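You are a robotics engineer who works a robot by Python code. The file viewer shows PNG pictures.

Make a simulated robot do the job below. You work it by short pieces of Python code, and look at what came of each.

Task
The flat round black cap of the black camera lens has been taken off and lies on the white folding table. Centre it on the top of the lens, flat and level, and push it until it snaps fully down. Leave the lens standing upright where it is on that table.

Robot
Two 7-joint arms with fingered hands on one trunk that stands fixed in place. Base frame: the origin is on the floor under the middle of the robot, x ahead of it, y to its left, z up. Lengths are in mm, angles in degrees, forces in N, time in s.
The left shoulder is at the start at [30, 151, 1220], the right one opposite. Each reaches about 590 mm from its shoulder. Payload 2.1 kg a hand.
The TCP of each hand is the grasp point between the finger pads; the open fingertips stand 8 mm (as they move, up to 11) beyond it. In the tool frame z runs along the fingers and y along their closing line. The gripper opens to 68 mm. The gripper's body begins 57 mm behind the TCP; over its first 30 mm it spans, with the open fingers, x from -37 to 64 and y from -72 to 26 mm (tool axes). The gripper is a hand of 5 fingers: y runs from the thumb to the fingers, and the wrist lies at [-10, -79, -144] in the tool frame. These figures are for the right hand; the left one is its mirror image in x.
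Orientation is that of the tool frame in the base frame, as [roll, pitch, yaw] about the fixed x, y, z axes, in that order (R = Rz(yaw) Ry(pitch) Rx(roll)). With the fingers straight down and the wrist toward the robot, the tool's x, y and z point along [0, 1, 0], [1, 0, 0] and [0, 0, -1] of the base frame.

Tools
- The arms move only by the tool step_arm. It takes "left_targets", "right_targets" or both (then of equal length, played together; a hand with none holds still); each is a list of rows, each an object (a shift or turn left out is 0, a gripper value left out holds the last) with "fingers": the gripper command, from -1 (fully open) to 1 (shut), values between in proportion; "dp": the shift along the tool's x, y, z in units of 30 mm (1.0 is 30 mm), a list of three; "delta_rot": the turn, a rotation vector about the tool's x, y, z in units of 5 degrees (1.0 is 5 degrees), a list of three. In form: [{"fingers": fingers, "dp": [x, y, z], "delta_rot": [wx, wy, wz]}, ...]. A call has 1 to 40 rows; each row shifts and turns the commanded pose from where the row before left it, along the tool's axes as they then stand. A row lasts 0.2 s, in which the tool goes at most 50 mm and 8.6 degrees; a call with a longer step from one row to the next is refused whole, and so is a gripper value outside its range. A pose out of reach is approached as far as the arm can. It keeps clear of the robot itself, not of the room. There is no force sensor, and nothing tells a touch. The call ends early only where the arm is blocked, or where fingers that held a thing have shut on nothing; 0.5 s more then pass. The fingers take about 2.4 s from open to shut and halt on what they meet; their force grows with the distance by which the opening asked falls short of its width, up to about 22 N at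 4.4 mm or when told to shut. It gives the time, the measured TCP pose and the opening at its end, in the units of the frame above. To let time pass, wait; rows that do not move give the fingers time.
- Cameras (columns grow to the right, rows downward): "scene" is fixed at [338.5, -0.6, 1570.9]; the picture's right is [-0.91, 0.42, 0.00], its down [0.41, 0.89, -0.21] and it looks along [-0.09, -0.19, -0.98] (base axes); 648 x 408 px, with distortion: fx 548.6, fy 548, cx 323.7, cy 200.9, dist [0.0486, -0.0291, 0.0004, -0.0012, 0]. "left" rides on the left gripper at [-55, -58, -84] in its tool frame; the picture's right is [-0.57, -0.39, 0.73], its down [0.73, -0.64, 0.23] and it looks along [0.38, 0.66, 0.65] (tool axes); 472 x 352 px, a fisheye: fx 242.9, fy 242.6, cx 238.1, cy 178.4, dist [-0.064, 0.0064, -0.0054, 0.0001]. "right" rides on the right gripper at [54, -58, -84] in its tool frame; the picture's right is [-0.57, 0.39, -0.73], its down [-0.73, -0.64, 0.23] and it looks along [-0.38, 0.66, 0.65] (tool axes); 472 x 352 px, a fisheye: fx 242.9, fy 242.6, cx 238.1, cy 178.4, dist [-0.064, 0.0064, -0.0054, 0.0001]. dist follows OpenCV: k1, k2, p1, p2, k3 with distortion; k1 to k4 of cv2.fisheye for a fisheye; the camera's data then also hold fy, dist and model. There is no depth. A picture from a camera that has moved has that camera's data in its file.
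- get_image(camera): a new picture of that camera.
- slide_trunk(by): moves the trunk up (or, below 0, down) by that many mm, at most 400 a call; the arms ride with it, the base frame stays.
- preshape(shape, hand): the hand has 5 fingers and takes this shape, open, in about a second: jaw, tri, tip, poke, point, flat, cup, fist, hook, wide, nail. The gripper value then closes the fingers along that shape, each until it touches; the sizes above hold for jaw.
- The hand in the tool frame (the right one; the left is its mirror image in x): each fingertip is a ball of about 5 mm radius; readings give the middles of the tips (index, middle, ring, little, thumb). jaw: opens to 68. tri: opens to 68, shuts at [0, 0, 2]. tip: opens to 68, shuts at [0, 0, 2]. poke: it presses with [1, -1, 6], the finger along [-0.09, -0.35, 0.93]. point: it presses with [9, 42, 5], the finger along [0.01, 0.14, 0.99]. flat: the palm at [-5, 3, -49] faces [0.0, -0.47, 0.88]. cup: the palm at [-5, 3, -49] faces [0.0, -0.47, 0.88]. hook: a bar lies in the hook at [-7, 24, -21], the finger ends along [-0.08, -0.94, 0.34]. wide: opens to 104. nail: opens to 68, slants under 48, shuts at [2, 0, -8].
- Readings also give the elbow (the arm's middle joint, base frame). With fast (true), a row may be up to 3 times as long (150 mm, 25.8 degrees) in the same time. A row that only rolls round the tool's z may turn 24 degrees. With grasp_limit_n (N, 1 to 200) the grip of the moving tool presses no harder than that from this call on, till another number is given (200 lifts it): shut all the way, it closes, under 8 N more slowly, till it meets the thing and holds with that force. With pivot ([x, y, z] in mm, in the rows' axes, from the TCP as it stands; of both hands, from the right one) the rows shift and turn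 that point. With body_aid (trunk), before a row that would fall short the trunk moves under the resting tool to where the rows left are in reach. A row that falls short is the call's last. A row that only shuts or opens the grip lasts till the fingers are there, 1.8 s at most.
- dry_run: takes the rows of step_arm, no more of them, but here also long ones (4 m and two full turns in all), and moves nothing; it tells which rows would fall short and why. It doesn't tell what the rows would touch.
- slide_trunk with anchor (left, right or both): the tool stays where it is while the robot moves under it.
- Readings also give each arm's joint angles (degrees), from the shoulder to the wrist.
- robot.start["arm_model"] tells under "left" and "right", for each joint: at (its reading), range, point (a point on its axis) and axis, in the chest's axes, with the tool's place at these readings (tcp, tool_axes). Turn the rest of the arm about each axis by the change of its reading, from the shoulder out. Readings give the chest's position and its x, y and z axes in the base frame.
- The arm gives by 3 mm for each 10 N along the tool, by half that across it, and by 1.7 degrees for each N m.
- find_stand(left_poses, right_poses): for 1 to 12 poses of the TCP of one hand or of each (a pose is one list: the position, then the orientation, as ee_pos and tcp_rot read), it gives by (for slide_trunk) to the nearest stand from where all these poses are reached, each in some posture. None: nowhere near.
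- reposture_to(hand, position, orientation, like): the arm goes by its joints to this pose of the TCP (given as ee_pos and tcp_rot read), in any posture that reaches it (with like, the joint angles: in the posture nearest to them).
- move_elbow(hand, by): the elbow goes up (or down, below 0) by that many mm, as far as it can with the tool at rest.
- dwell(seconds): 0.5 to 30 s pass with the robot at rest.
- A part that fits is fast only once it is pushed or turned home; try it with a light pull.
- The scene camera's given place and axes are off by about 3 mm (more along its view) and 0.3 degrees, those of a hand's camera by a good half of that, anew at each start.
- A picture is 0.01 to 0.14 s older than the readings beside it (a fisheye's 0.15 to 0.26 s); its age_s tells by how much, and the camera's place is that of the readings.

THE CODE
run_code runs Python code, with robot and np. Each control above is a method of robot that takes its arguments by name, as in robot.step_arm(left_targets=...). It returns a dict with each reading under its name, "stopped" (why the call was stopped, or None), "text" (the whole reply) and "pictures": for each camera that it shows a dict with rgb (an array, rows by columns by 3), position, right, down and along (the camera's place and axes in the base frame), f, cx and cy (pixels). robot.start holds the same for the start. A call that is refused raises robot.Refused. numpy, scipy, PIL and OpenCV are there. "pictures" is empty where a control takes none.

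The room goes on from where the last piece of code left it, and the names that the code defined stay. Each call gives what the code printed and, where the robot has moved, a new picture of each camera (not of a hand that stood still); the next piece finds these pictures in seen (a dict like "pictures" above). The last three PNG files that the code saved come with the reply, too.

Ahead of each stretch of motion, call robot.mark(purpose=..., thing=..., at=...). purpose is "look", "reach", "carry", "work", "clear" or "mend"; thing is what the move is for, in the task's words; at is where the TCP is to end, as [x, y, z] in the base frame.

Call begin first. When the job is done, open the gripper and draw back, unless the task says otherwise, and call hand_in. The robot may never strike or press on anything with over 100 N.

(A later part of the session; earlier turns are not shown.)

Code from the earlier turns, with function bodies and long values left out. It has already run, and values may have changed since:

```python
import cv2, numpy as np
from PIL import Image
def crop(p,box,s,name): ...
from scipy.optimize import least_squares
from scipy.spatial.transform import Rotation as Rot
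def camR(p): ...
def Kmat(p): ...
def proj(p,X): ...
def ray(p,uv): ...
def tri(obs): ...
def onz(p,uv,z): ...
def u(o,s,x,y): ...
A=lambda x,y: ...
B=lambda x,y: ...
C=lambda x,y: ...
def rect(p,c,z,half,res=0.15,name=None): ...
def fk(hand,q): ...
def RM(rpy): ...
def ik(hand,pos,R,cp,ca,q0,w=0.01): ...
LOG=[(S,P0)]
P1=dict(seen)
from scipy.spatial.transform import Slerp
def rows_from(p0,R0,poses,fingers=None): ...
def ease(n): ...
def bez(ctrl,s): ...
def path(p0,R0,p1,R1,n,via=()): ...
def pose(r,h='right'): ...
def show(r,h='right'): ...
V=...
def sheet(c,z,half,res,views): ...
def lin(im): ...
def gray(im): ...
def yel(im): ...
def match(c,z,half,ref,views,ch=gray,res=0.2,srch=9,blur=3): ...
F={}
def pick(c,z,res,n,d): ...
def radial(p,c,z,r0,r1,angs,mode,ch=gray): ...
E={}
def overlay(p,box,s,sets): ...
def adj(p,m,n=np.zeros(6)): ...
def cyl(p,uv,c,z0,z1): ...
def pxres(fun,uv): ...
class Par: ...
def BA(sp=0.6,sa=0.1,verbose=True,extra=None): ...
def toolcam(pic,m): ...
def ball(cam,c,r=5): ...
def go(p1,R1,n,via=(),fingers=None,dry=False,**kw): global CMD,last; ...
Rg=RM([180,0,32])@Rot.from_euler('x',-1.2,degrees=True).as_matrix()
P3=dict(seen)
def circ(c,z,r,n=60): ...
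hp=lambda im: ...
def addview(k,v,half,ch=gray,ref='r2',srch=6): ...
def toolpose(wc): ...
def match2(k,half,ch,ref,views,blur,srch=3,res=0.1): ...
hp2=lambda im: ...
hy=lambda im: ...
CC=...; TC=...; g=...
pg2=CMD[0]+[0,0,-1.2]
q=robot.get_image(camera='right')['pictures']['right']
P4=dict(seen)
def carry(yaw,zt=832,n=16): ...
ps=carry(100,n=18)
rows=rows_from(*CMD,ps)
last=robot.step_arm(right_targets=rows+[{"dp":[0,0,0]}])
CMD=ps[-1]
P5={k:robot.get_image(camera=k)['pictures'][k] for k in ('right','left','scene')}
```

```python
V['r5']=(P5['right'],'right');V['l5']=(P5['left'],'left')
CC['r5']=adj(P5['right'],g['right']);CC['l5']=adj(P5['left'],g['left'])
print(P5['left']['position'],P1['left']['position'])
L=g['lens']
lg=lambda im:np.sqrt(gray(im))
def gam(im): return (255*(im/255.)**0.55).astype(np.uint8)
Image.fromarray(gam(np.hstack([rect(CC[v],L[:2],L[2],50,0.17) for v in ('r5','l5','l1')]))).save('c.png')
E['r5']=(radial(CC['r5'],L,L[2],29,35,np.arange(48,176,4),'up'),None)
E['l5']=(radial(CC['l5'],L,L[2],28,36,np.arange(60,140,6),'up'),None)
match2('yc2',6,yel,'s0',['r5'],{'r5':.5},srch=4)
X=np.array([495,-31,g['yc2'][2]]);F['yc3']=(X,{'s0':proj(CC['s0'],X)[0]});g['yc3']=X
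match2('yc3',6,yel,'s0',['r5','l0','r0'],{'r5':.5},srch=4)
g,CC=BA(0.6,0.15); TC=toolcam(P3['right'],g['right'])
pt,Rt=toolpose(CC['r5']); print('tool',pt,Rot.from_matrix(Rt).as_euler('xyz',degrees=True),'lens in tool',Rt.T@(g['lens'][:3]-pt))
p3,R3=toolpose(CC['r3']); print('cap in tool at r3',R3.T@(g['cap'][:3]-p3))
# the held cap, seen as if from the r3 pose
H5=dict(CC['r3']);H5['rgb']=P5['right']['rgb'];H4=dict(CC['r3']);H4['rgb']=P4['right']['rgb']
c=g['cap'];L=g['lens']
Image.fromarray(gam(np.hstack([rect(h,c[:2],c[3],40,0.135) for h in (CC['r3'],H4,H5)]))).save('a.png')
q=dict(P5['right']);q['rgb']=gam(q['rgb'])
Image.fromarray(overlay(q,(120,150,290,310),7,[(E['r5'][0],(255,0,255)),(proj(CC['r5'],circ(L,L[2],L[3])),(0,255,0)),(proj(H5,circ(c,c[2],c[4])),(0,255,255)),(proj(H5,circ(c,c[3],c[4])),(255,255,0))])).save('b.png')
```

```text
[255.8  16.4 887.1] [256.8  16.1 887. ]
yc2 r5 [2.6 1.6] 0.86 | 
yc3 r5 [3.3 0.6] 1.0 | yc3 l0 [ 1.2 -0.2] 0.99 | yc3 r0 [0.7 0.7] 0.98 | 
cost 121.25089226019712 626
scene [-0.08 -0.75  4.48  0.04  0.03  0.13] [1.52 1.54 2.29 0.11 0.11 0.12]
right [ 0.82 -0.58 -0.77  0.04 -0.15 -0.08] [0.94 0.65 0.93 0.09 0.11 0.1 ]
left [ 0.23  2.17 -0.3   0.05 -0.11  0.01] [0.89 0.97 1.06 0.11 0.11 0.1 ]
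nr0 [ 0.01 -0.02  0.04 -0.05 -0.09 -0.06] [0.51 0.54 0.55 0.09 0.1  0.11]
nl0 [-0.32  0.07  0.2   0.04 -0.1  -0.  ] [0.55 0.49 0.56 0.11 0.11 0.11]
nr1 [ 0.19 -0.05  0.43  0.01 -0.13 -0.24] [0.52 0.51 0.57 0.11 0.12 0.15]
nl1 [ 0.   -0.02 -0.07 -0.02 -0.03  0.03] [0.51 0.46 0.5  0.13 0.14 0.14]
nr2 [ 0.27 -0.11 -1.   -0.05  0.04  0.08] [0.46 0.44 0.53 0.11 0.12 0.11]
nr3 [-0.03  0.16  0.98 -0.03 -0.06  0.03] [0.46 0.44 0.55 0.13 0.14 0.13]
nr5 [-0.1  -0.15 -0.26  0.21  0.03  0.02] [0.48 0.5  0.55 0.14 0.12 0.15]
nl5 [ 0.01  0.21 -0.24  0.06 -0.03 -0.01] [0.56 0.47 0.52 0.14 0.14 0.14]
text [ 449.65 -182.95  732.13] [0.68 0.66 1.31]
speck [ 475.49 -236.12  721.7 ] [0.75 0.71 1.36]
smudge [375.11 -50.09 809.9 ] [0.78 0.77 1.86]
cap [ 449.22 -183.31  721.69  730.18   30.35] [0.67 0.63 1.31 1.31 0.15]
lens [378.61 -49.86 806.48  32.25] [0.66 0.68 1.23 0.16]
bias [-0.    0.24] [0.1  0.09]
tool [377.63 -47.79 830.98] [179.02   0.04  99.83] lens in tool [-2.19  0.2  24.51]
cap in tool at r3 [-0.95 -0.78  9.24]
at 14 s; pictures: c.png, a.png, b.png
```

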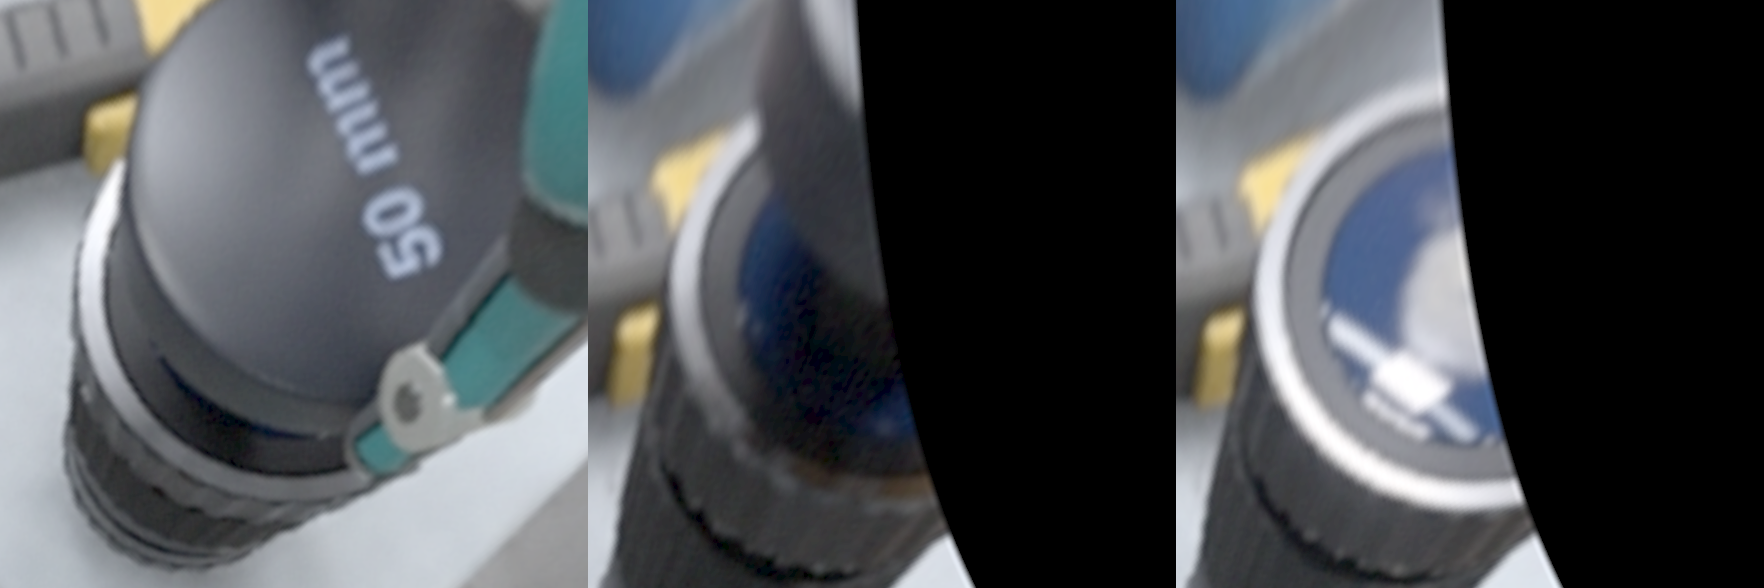

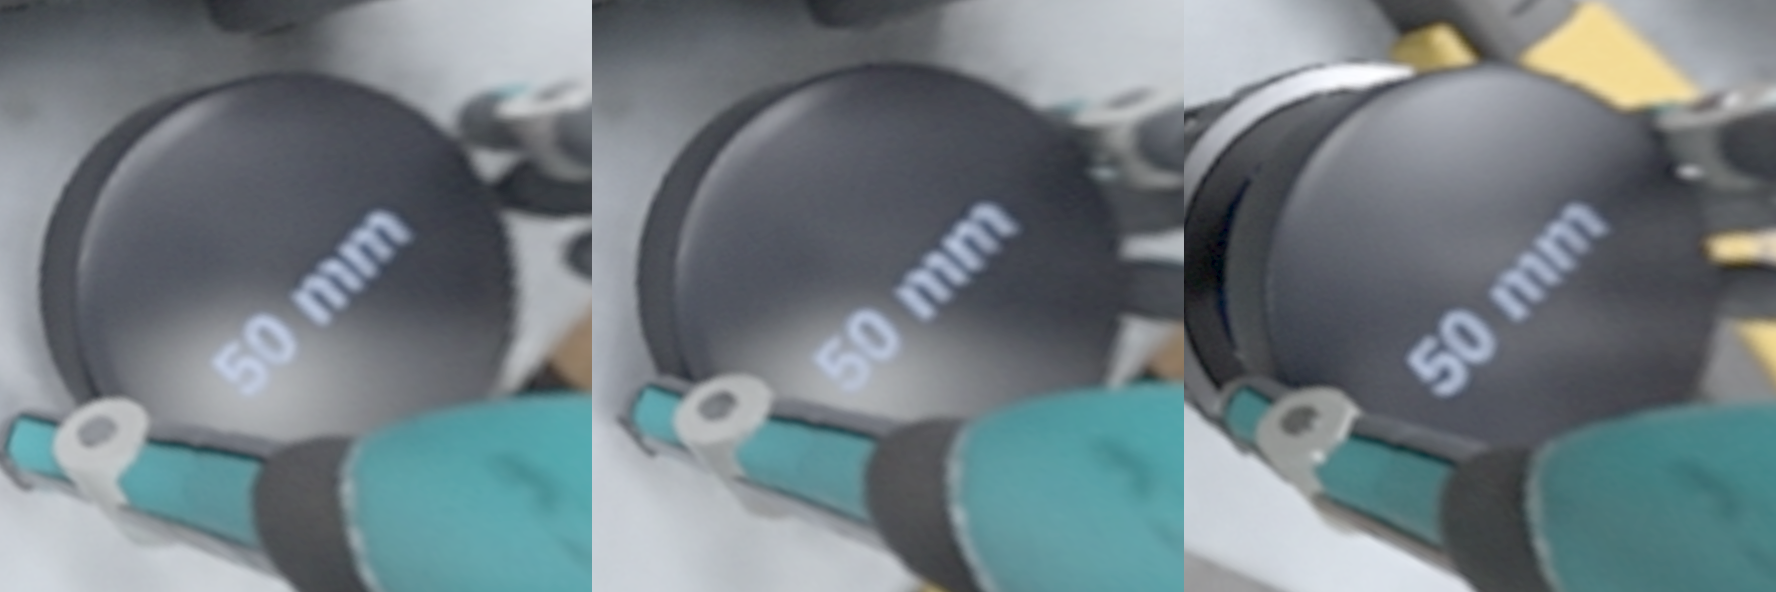

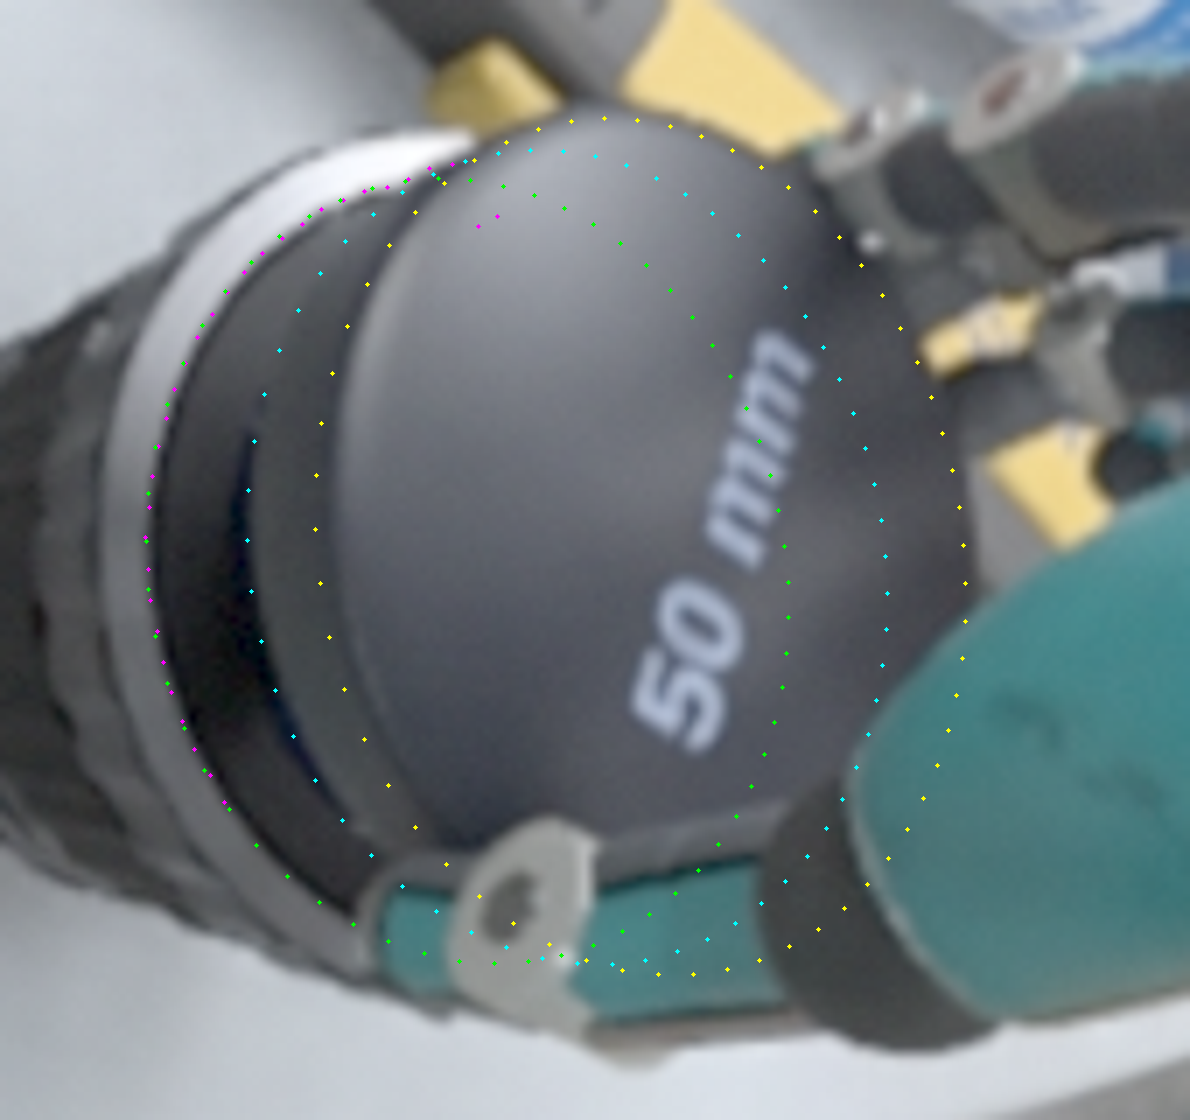

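```python
F['yc2'][1].pop('r5',None)
L=g['lens'];E['r5']=(radial(CC['r5'],L,L[2],30,34.5,np.arange(68,184,3),'up'),None)
g,CC=BA(0.6,0.15); TC=toolcam(P3['right'],g['right'])
print({v:np.round(proj(CC[v],g['yc3'])[0]-uv,1) for v,uv in F['yc3'][1].items()},g['yc3'])
L=g['lens'];c=g['cap']
for v in E: print(v,np.round(cyl(CC[v],E[v][0],L[:2],L[2],L[2])-L[3],1))
pt,Rt=toolpose(CC['r5']); p3,R3=toolpose(CC['r3'])
print('tool',pt,'lens in tool',Rt.T@(L[:3]-pt))
H5=dict(CC['r3']);H5['rgb']=P5['right']['rgb'];H4=dict(CC['r3']);H4['rgb']=P4['right']['rgb']
def shift(A_,B_,X,half,ch,dz=0,srch=5,res=.05):
    T=ch(rect(A_,X[:2],X[2],half+srch,res));m_=int(srch/res);T=T[m_:-m_,m_:-m_];I=ch(rect(B_,X[:2],X[2]+dz,half+srch,res))
    m=cv2.matchTemplate(I,T,cv2.TM_CCOEFF_NORMED);_,mx,_,loc=cv2.minMaxLoc(m);o=(I.shape[0]-T.shape[0])/2
    return np.array([-(loc[1]-o)*res,-(loc[0]-o)*res,dz]),mx
for dz in (0.6,1.2,2.0):
    for nm,H in (('H4',H4),('H5',H5)):
        s=[shift(CC['r3'],H,g[k],6,hp2,dz) for k in ('t50','tmm')]
        d=(s[0][0]+s[1][0])/2; ct=R3.T@(c[:3]+d-p3)
        print(dz,nm,s[0][0],s[1][0],'cap in tool',ct,'cap-lens',pt+Rt@ct-L[:3])
d=(shift(CC['r3'],H5,g['t50'],6,hp2,1.2)[0]+shift(CC['r3'],H5,g['tmm'],6,hp2,1.2)[0])/2
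CB=(circ(c,c[2],c[4],90)+d-p3)@R3; CT=(circ(c,c[3],c[4],90)+d-p3)@R3
def chk(cam,pt,Rt,box,s):
    q=dict(cam);q['rgb']=gam(q['rgb'])
    return overlay(q,box,s,[(proj(cam,circ(L,L[2],L[3])),(0,255,0)),(proj(cam,pt+CB@Rt.T),(0,255,255)),(proj(cam,pt+CT@Rt.T),(255,255,0))])
Image.fromarray(chk(CC['r5'],pt,Rt,(120,150,290,310),7)).save('a.png')
Image.fromarray(chk(CC['l5'],pt,Rt,(235,0,385,60),9)).save('b.png')
s5=adj(P5['scene'],g['scene'])
Image.fromarray(chk(s5,pt,Rt,(240,255,330,335),10)).save('c.png')
```

```text
cost 72.6431702930565 631
scene [-0.11 -0.51  4.42  0.03  0.02  0.12] [1.52 1.52 2.28 0.11 0.11 0.11]
right [ 0.76 -0.53 -0.82  0.02 -0.15 -0.09] [0.94 0.65 0.92 0.09 0.11 0.1 ]
left [ 0.13  2.25 -0.24  0.05 -0.11  0.01] [0.88 0.97 1.05 0.11 0.11 0.1 ]
nr0 [ 0.06  0.02  0.07 -0.03 -0.08 -0.06] [0.51 0.54 0.55 0.09 0.1  0.11]
nl0 [-0.28  0.09  0.22  0.04 -0.11 -0.01] [0.55 0.49 0.56 0.11 0.12 0.11]
nr1 [ 0.19 -0.06  0.41  0.02 -0.13 -0.23] [0.52 0.51 0.56 0.11 0.12 0.15]
nl1 [-0.02 -0.02 -0.08 -0.02 -0.02  0.03] [0.51 0.46 0.5  0.13 0.14 0.14]
nr2 [ 0.28 -0.12 -0.98 -0.03  0.04  0.08] [0.46 0.44 0.52 0.11 0.12 0.11]
nr3 [-0.03  0.15  0.98 -0.03 -0.06  0.02] [0.46 0.44 0.54 0.13 0.14 0.13]
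nr5 [-0.18 -0.2  -0.28  0.1   0.01  0.01] [0.49 0.5  0.53 0.13 0.13 0.15]
nl5 [ 0.    0.21 -0.25  0.06 -0.03 -0.01] [0.56 0.47 0.52 0.14 0.14 0.14]
text [ 449.65 -182.91  732.1 ] [0.68 0.65 1.3 ]
speck [ 475.48 -236.1   721.68] [0.75 0.71 1.35]
smudge [375.15 -50.02 809.85] [0.78 0.77 1.86]
cap [ 449.22 -183.28  721.66  730.16   30.37] [0.67 0.63 1.3  1.3  0.15]
lens [378.66 -49.77 806.46  32.3 ] [0.66 0.68 1.23 0.16]
bias [0.02 0.26] [0.1  0.09]
{'s0': array([0. , 0.1]), 'r5': array([0. , 0.1]), 'l0': array([0. , 0.1]), 'r0': array([ 0.1, -0.1])} [494.56 -30.62 750.4 ]
s0 [ 0.2 -0.  -0.  -0.  -0.1  0.2  0.   0.2 -0.1  0.1 -0.2  0.  -0.   0.1 -0.1  0.  -0.   0.2  0.3 -0.1 -0.1  0.1  0.1  0.1 -0.  -0.  -0.2  0.1 -0.2 -0.4  0.1
  0.   0.2 -0.1  0.   0.1 -0.1 -0.  -0.2  0.1 -0.   0.1 -0.2 -0.   0.2]
r0 [-0.6 -0.6 -0.4 -0.7 -0.6 -0.5 -0.3 -0.5 -0.5 -0.3 -0.5 -0.5 -0.6 -0.5 -0.7 -0.6 -0.6 -0.7 -0.1 -0.2 -0.6 -0.4 -0.4 -0.4 -0.6 -0.4 -0.3 -0.6 -0.3 -0.6 -0.2
 -0.3 -0.3 -0.4 -0.5 -0.4 -0.3 -0.5 -0.4 -0.3 -0.7 -0.1 -0.6 -0.3 -0.4]
l0 [-0.6 -0.4 -0.5 -0.3 -0.4 -0.5 -0.3 -0.3 -0.4 -0.4 -0.4 -0.5 -0.4 -0.3 -0.3 -0.6 -0.4 -0.4 -0.4 -0.4 -0.4 -0.3 -0.4 -0.5 -0.3 -0.3 -0.4 -0.4 -0.3 -0.4 -0.4
 -0.4 -0.6 -0.5 -0.6 -0.5 -0.4 -0.6 -0.6 -0.5 -0.5 -0.4 -0.5 -0.5 -0.6]
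l1 [-1.2 -0.8 -0.4 -0.1  0.2 -0.  -0.1 -0.2 -0.2 -0.3 -0.3 -0.2 -0.2 -0.3 -0.3 -0.3 -0.3 -0.3 -0.2 -0.3 -0.2 -0.1 -0.2 -0.1]
r5 [-0.2 -0.1 -0.  -0.1 -0.  -0.  -0.2 -0.2 -0.2 -0.1 -0.1 -0.1 -0.2 -0.2 -0.1 -0.1 -0.2 -0.1 -0.2 -0.3 -0.2 -0.2 -0.2 -0.1 -0.2 -0.1 -0.  -0.2 -0.2 -0.1 -0.2
 -0.2 -0.1 -0.1 -0.1 -0.  -0.2 -0.1 -0.1]
l5 [ 0.1 -0.1 -0.2 -0.2 -0.3 -0.3 -0.3 -0.4 -0.2 -0.3 -0.5 -0.6 -0.2  3.1]
tool [377.69 -47.69 831.  ] lens in tool [-2.22  0.14 24.54]
0.6 H4 [ 0.75 -0.85  0.6 ] [ 0.95 -1.    0.6 ] cap in tool [-0.71  0.43  8.69] cap-lens [-0.27  1.49 15.85]
0.6 H5 [ 0.55 -1.15  0.6 ] [ 0.95 -0.95  0.6 ] cap in tool [-0.86  0.48  8.69] cap-lens [-0.19  1.35 15.85]
1.2 H4 [ 0.9 -0.3  1.2] [ 1.05 -0.35  1.2 ] cap in tool [-0.29 -0.    8.08] cap-lens [-0.78  1.83 16.46]
1.2 H5 [ 0.7 -0.6  1.2] [ 1.   -0.35  1.2 ] cap in tool [-0.47  0.06  8.08] cap-lens [-0.68  1.66 16.46]
2.0 H4 [1.1 0.4 2. ] [1.1  0.45 2.  ] cap in tool [ 0.21 -0.56  7.27] cap-lens [-1.42  2.23 17.26]
2.0 H5 [0.9 0.1 2. ] [1.1 0.5 2. ] cap in tool [ 0.06 -0.5   7.27] cap-lens [-1.34  2.09 17.26]
at 14 s; pictures: a.png, b.png, c.png
```

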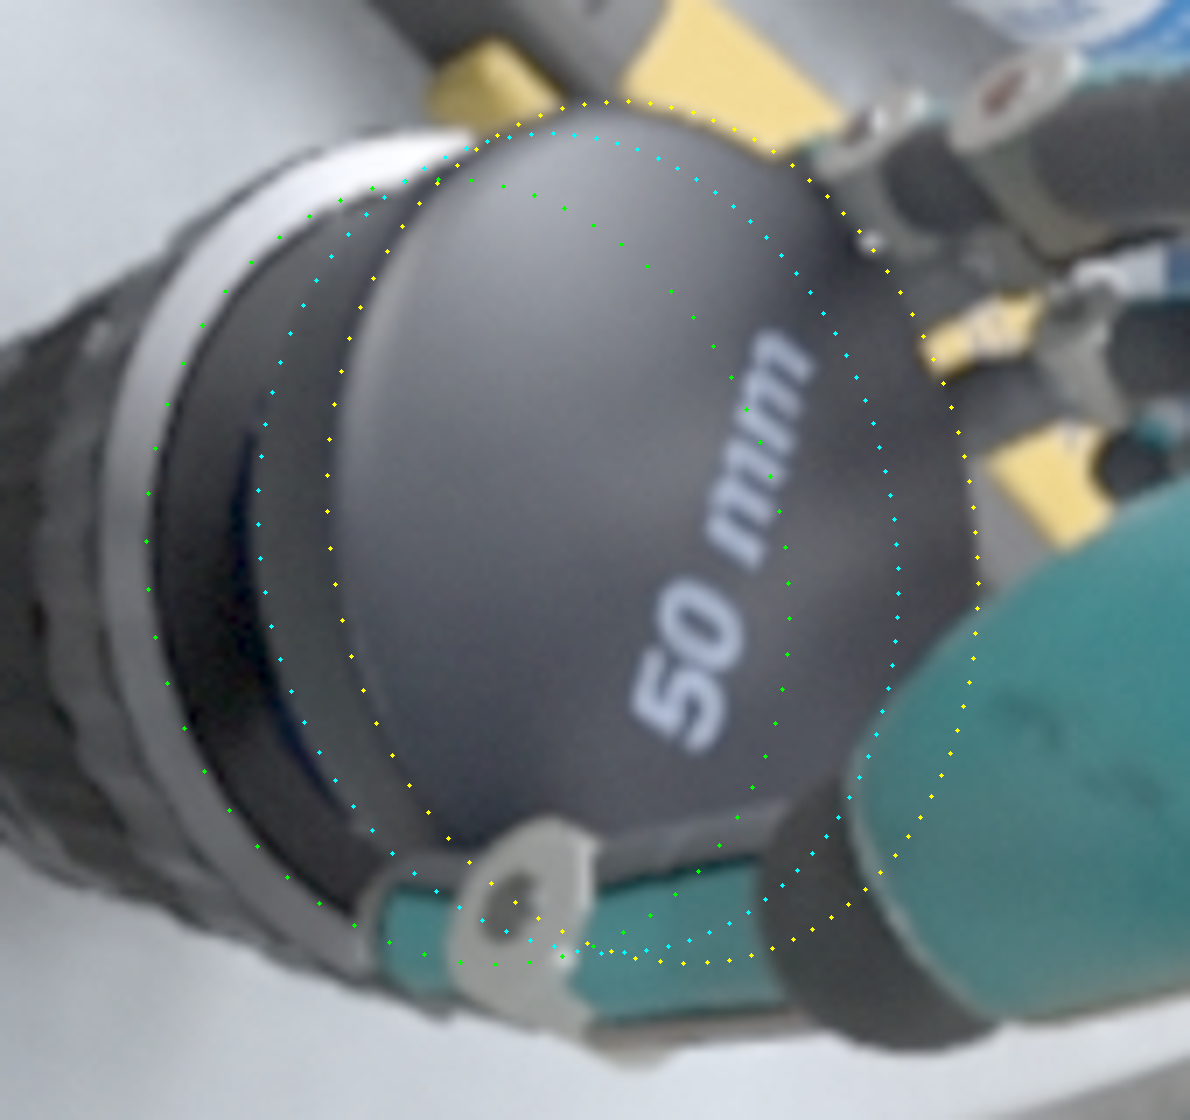

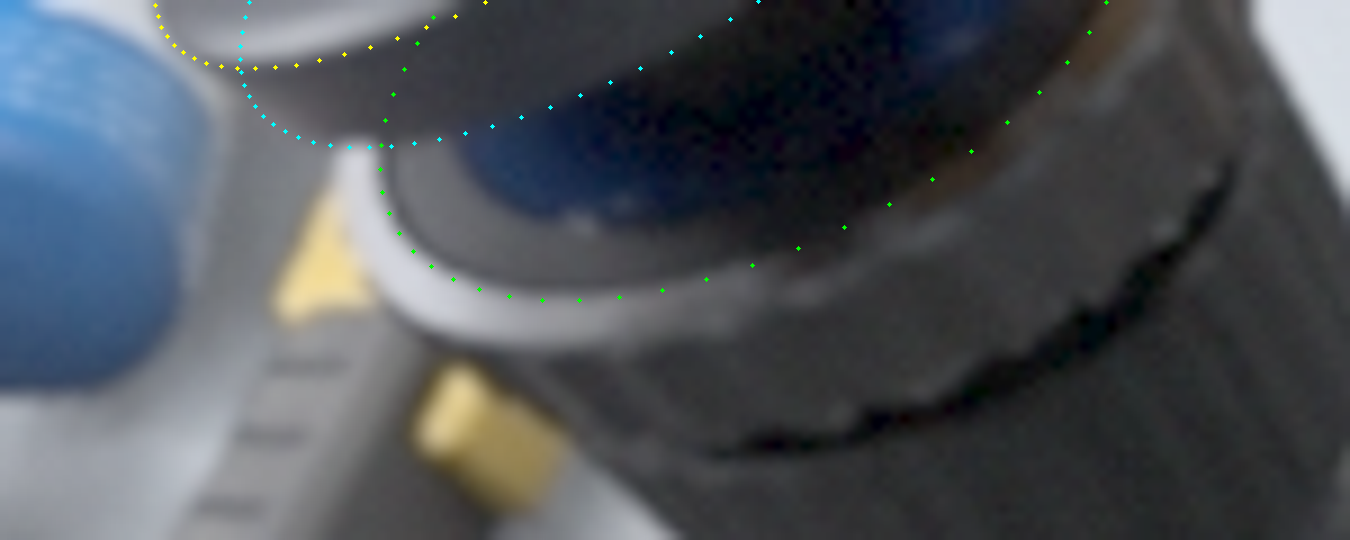

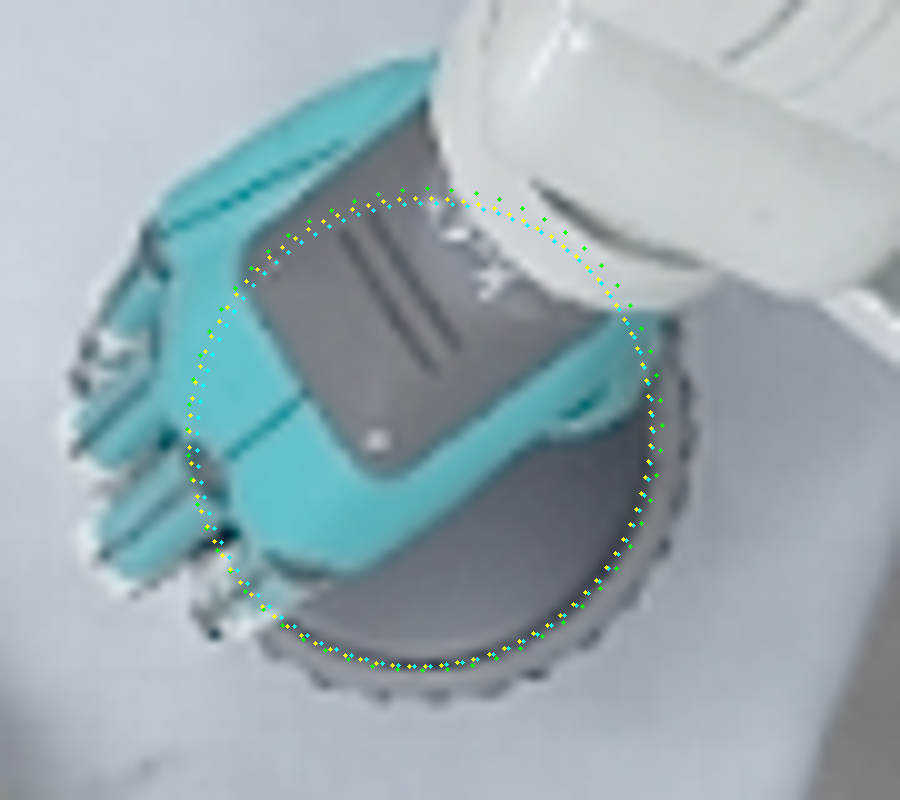

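```python
p1=CMD[0]+[0.7,-1.7,-14.0]
robot.mark(purpose="carry",thing="lens cap",at=p1.tolist())
def go(p1,R1,n,via=(),fingers=None,dry=False,hold=1,**kw):
    global CMD,last
    p1=np.array(p1,float)
    rows=rows_from(*CMD,path(*CMD,p1,R1,n,via),fingers)+[{"dp":[0,0,0]}]*hold
    if dry: print(robot.dry_run(right_targets=rows)['text']); return
    last=robot.step_arm(right_targets=rows,**kw); CMD=(p1,R1); print('cmd',p1,Rot.from_matrix(R1).as_euler('xyz',degrees=True)); show(last)
CMD5=CMD; pt5,Rt5=pt,Rt
go(p1,CMD[1],5,via=[p1+[0,0,7]])
def snap():
    P={k:robot.get_image(camera=k)['pictures'][k] for k in ('right','left','scene')}; LOG.append((last,P)); return P
def handcam(pic,pt,Rt):
    q=dict(pic);q['position']=pt+Rt@TC['position'];q['right'],q['down'],q['along']=camR(TC)@Rt.T;return q
def views(P,pt,Rt):
    l=dict(CC['l5']);l['rgb']=P['left']['rgb']
    Image.fromarray(chk(handcam(P['right'],pt,Rt),pt,Rt,(120,150,290,310),7)).save('a.png')
    Image.fromarray(chk(l,pt,Rt,(235,0,385,60),9)).save('b.png')
    Image.fromarray(chk(adj(P['scene'],g['scene']),pt,Rt,(240,255,330,335),10)).save('c.png')
P6=snap(); views(P6,pt5+CMD[0]-CMD5[0],Rt5)
```

```text
cmd [378.98 -50.57 817.99] [178.8   0.  100. ]
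stopped None t 15.3
  right_ee_pos [379.5, -51.1, 816.8]
  right_tcp_rot [178.9, -0.1, 99.9]
  right_finger_gap 59.4
  right_shape jaw
  right_fingertips [[3.6, 33.7, 3.3], [-7.2, 33.9, 2.9], [-18.4, 29.6, 0.3], [-28.3, 30.5, -9.9], [0.3, -31.5, 2.3]]
  right_joint angles [43.8, 21.2, -40.5, 115.9, 19.4, -95.9, 38.4]
  right_elbow [189.4, -214.5, 860.6]
  right joints allow a turn about the tool's z of [60.0, -160.0]
  chest position [32.0, -0.1, 1021.0]
at 15 s; pictures: scene, right, a.png, b.png, c.png
```

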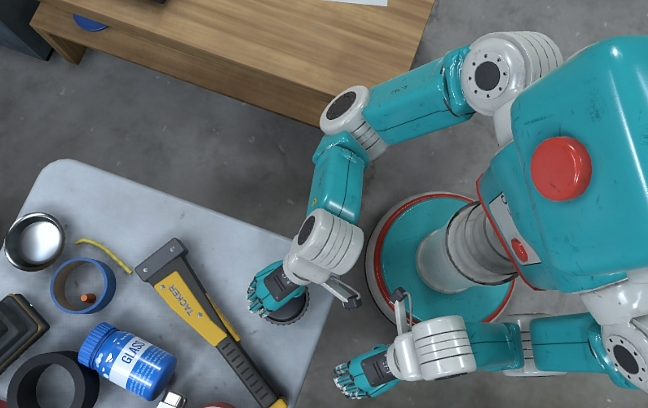

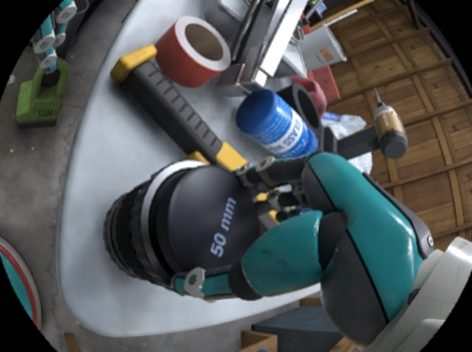

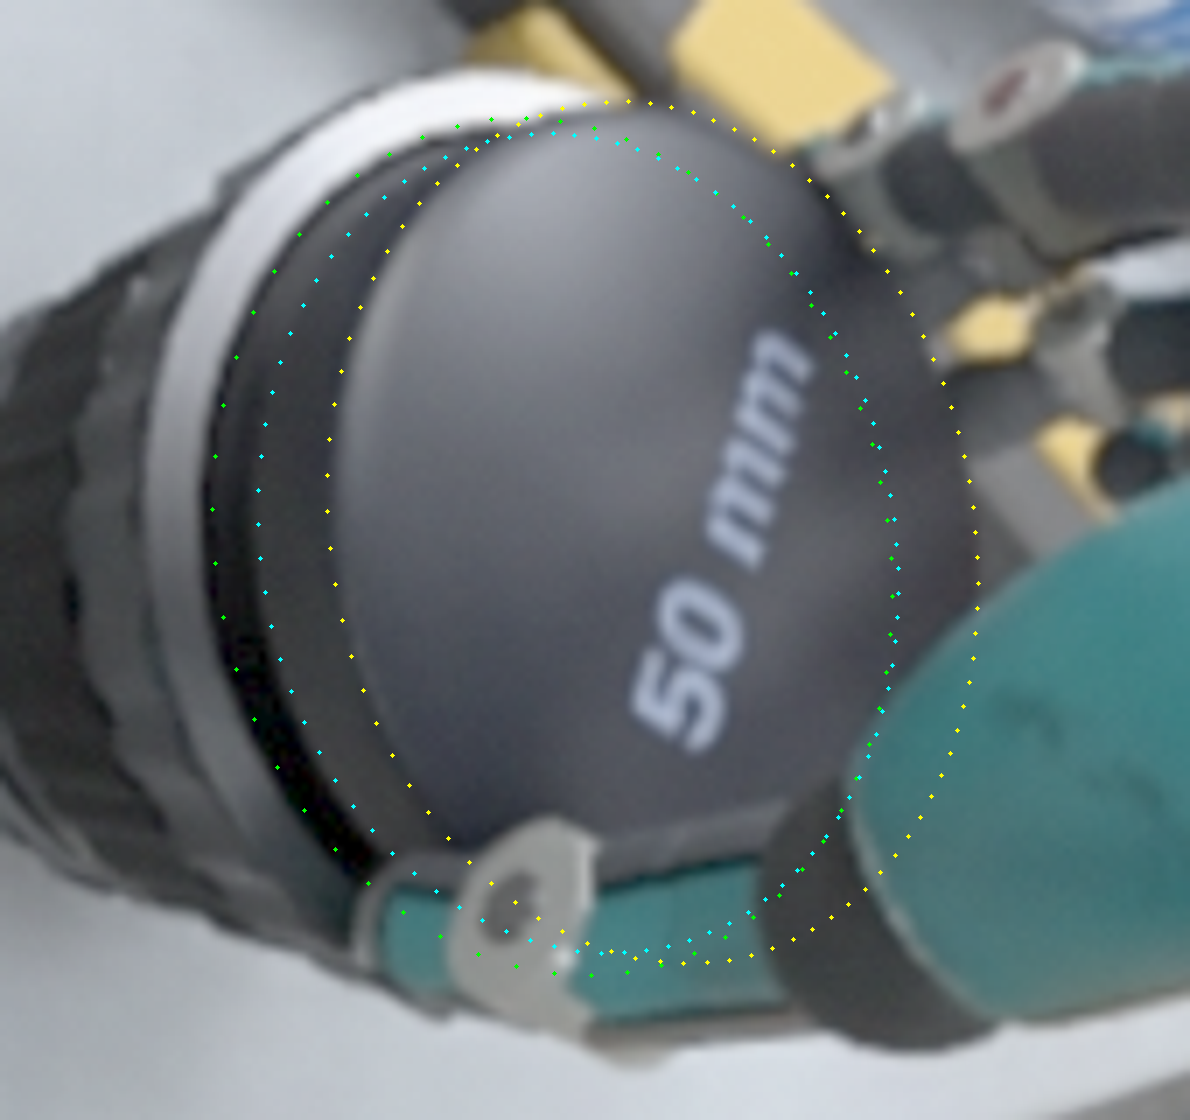

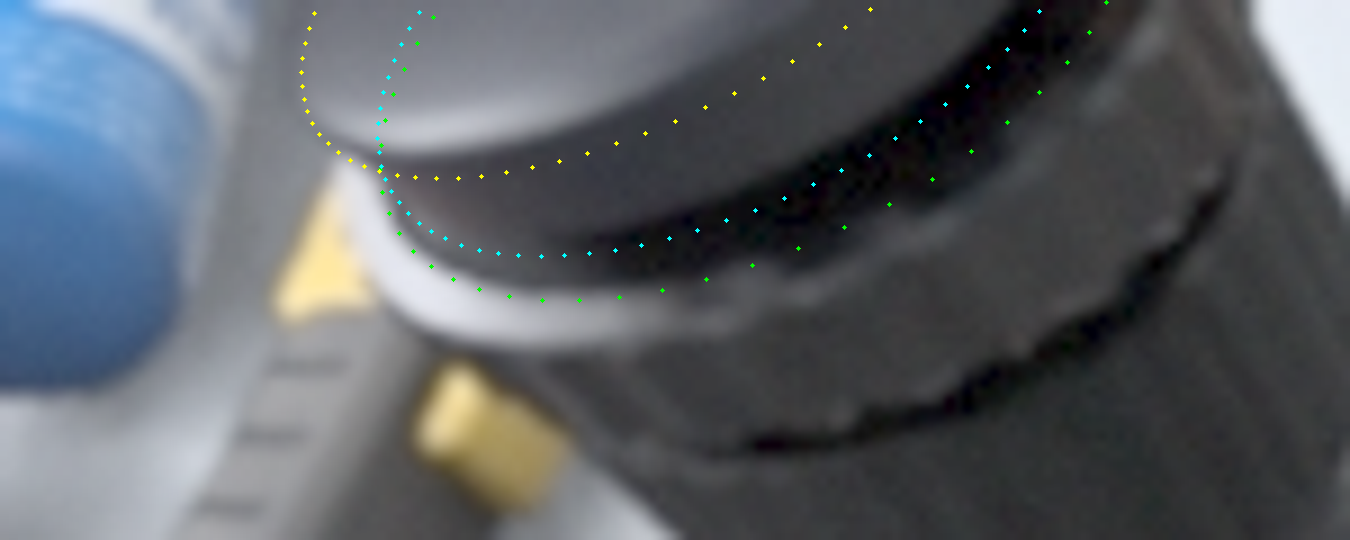

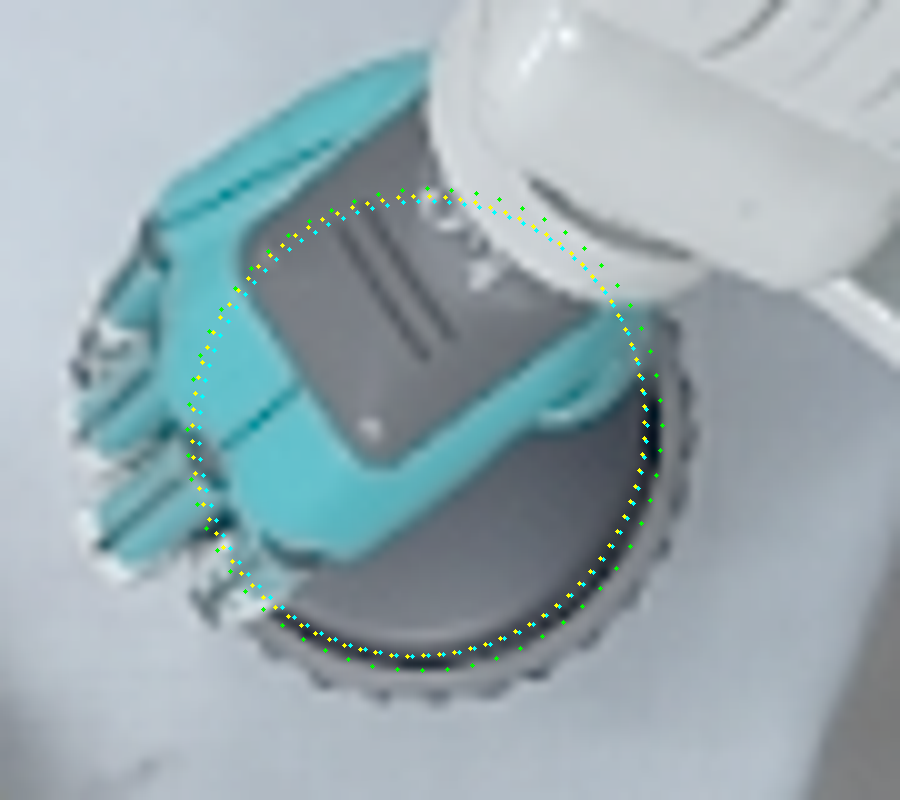

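```python
def capedge_left(P,cz,angs=np.arange(100,185,5)):
    l=dict(CC['l5']);l['rgb']=P['left']['rgb']; return l,radial(l,cz[:2],cz[2],26,35,angs,'down')
def estimate(P,guess):
    pt=pt5+guess
    rc_=handcam(P['right'],pt,Rt5); e=radial(rc_,L,L[2],30.5,35,np.arange(60,176,3),'up')
    sA=adj(P5['scene'],g['scene']); sB=adj(P['scene'],g['scene'])
    X=onz(sA,[(277,292)],915)[0]
    sh,mx=shift(sA,sB,X,14,gray,guess[2],res=.1); print('scene shift of hand',sh,mx)
    l=dict(CC['l5']);l['rgb']=P['left']['rgb']
    print('left cam drift',shift(CC['l5'],l,onz(l,[(290,48)],740)[0],15,yel,res=.1))
    def f(d):
        cam=handcam(P['right'],pt5+d,Rt5)
        return np.r_[(cyl(cam,e,L[:2],L[2],L[2])-L[3]+.14)/.15,(d[:2]-sh[:2])/.3]
    s=least_squares(f,guess,loss='soft_l1'); 
    s2=least_squares(lambda d:f(d)[:-2],guess,loss='soft_l1')
    cc=pt5+Rt5@CB.mean(0)-L[:3]
    print('moved',s.x,'cap-lens',cc+s.x,'| rim only',s2.x,cc+s2.x,s.cost,s2.cost); return s.x
d6=estimate(P6,CMD[0]-CMD5[0]); views(P6,pt5+d6,Rt5)
for rr,PP in LOG[-2:]:
    t,T,_=fk('right',rr['right_joint angles']); print(t@np.array(rr['chest axes'])+rr['chest position'],PP['right']['position'])
```

```text
scene shift of hand [  0.8  -2.4 -14. ] 0.9897957444190979
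left cam drift (array([-0.1, -0. ,  0. ]), 0.9990251660346985)
moved [  1.2   -2.13 -12.9 ] cap-lens [ 0.51 -0.47  3.55] | rim only [  1.32  -2.15 -13.12] [ 0.63 -0.49  3.34] 3.6220921304653473 2.482266867868417
[375.67 -46.44 832.08] [309.5  -4.3 914.6]
[376.43 -49.37 818.31] [310.9  -8.1 900.1]
at 15 s; pictures: a.png, b.png, c.png
```

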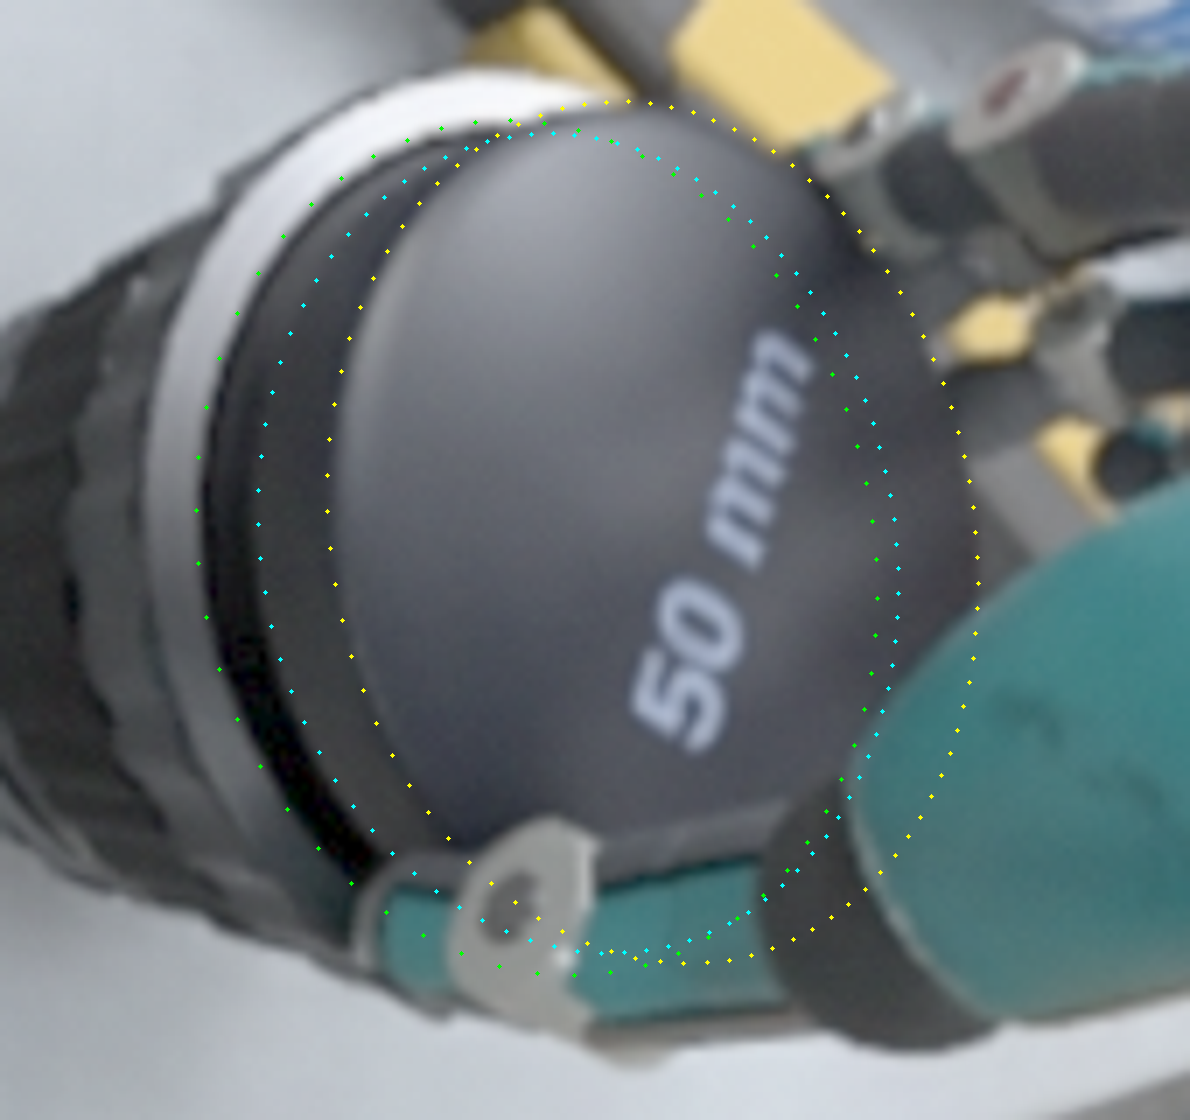

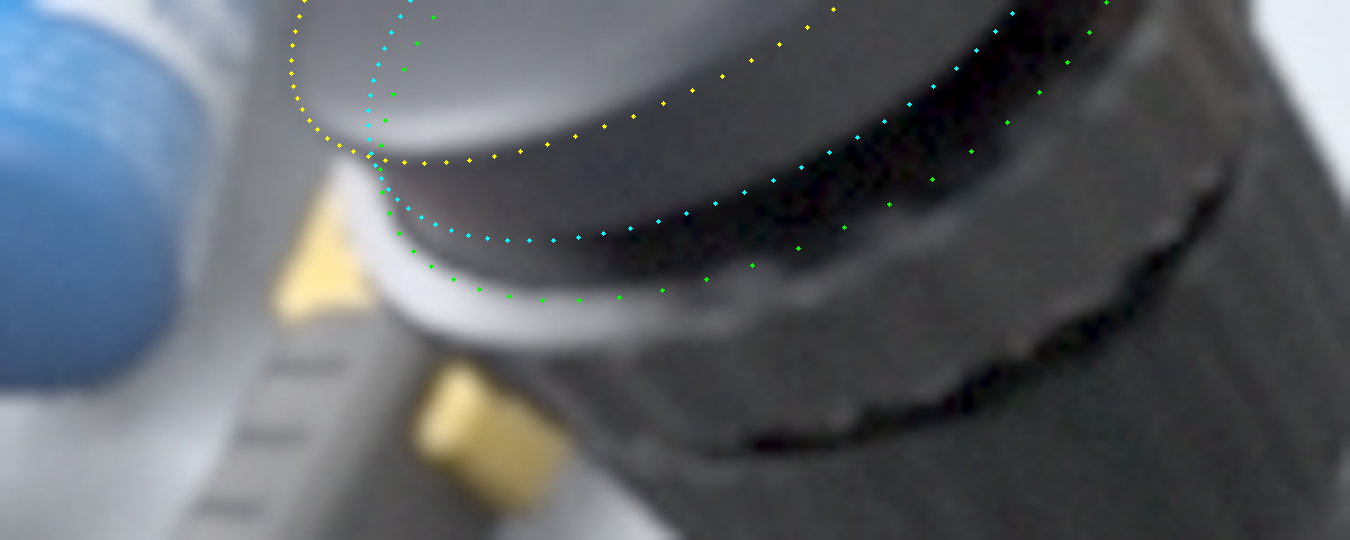

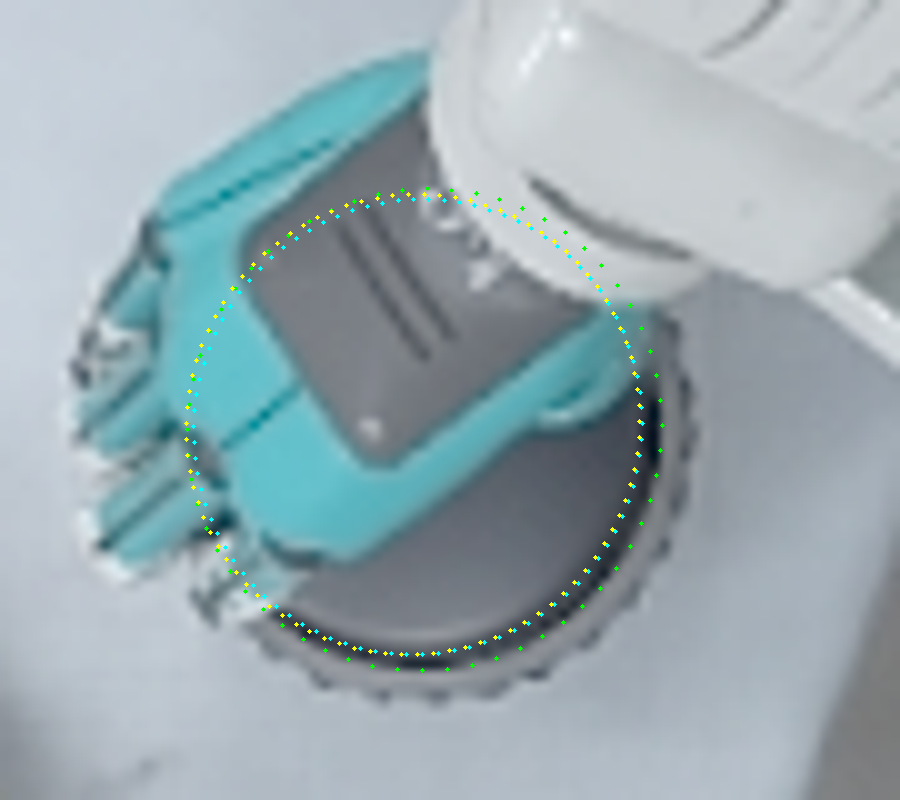

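```python
p1=CMD[0]+[-0.5,0.5,-5.5]
robot.mark(purpose="carry",thing="lens cap",at=p1.tolist())
go(p1,CMD[1],4,via=[p1+[0,0,4]])
P7=snap(); d7=estimate(P7,d6+[-0.5,0.5,-3.5]); views(P7,pt5+d7,Rt5)
def inhand(P):
    H=dict(H5);H['rgb']=P['right']['rgb']; print('in-hand shift',[shift(H5,H,g[k]+d,6,hp2) for k in ('t50','tmm')])
inhand(P6);inhand(P7)
```

```text
cmd [378.48 -50.07 812.49] [178.8   0.  100. ]
stopped None t 16.4
  right_ee_pos [379.5, -49.5, 812.1]
  right_tcp_rot [178.8, -0.1, 99.9]
  right_finger_gap 59.1
  right_shape jaw
  right_fingertips [[3.6, 33.7, 3.3], [-7.2, 33.9, 2.9], [-18.4, 29.6, 0.3], [-28.3, 30.5, -9.9], [0.3, -31.5, 2.3]]
  right_joint angles [43.1, 21.1, -40.9, 115.6, 18.7, -95.0, 38.6]
  right_elbow [185.5, -213.2, 861.0]
  right joints allow a turn about the tool's z of [40.0, -160.0]
  chest position [33.0, -0.0, 1021.7]
scene shift of hand [ -0.   -1.7 -16.4] 0.9886637926101685
left cam drift (array([-0., -0.,  0.]), 0.9990419745445251)
moved [  0.39  -1.9  -17.32] cap-lens [-0.29 -0.24 -0.86] | rim only [  0.6   -1.94 -17.69] [-0.08 -0.28 -1.23] 4.606440142889253 3.444268800635612
in-hand shift [(array([-0., -0.,  0.]), 0.9991549253463745), (array([-0., -0.,  0.]), 0.9987190365791321)]
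in-hand shift [(array([-0.05, -0.  ,  0.  ]), 0.9974102973937988), (array([-0.05, -0.  ,  0.  ]), 0.996131181716919)]
at 16 s; pictures: scene, right, a.png, b.png, c.png
```

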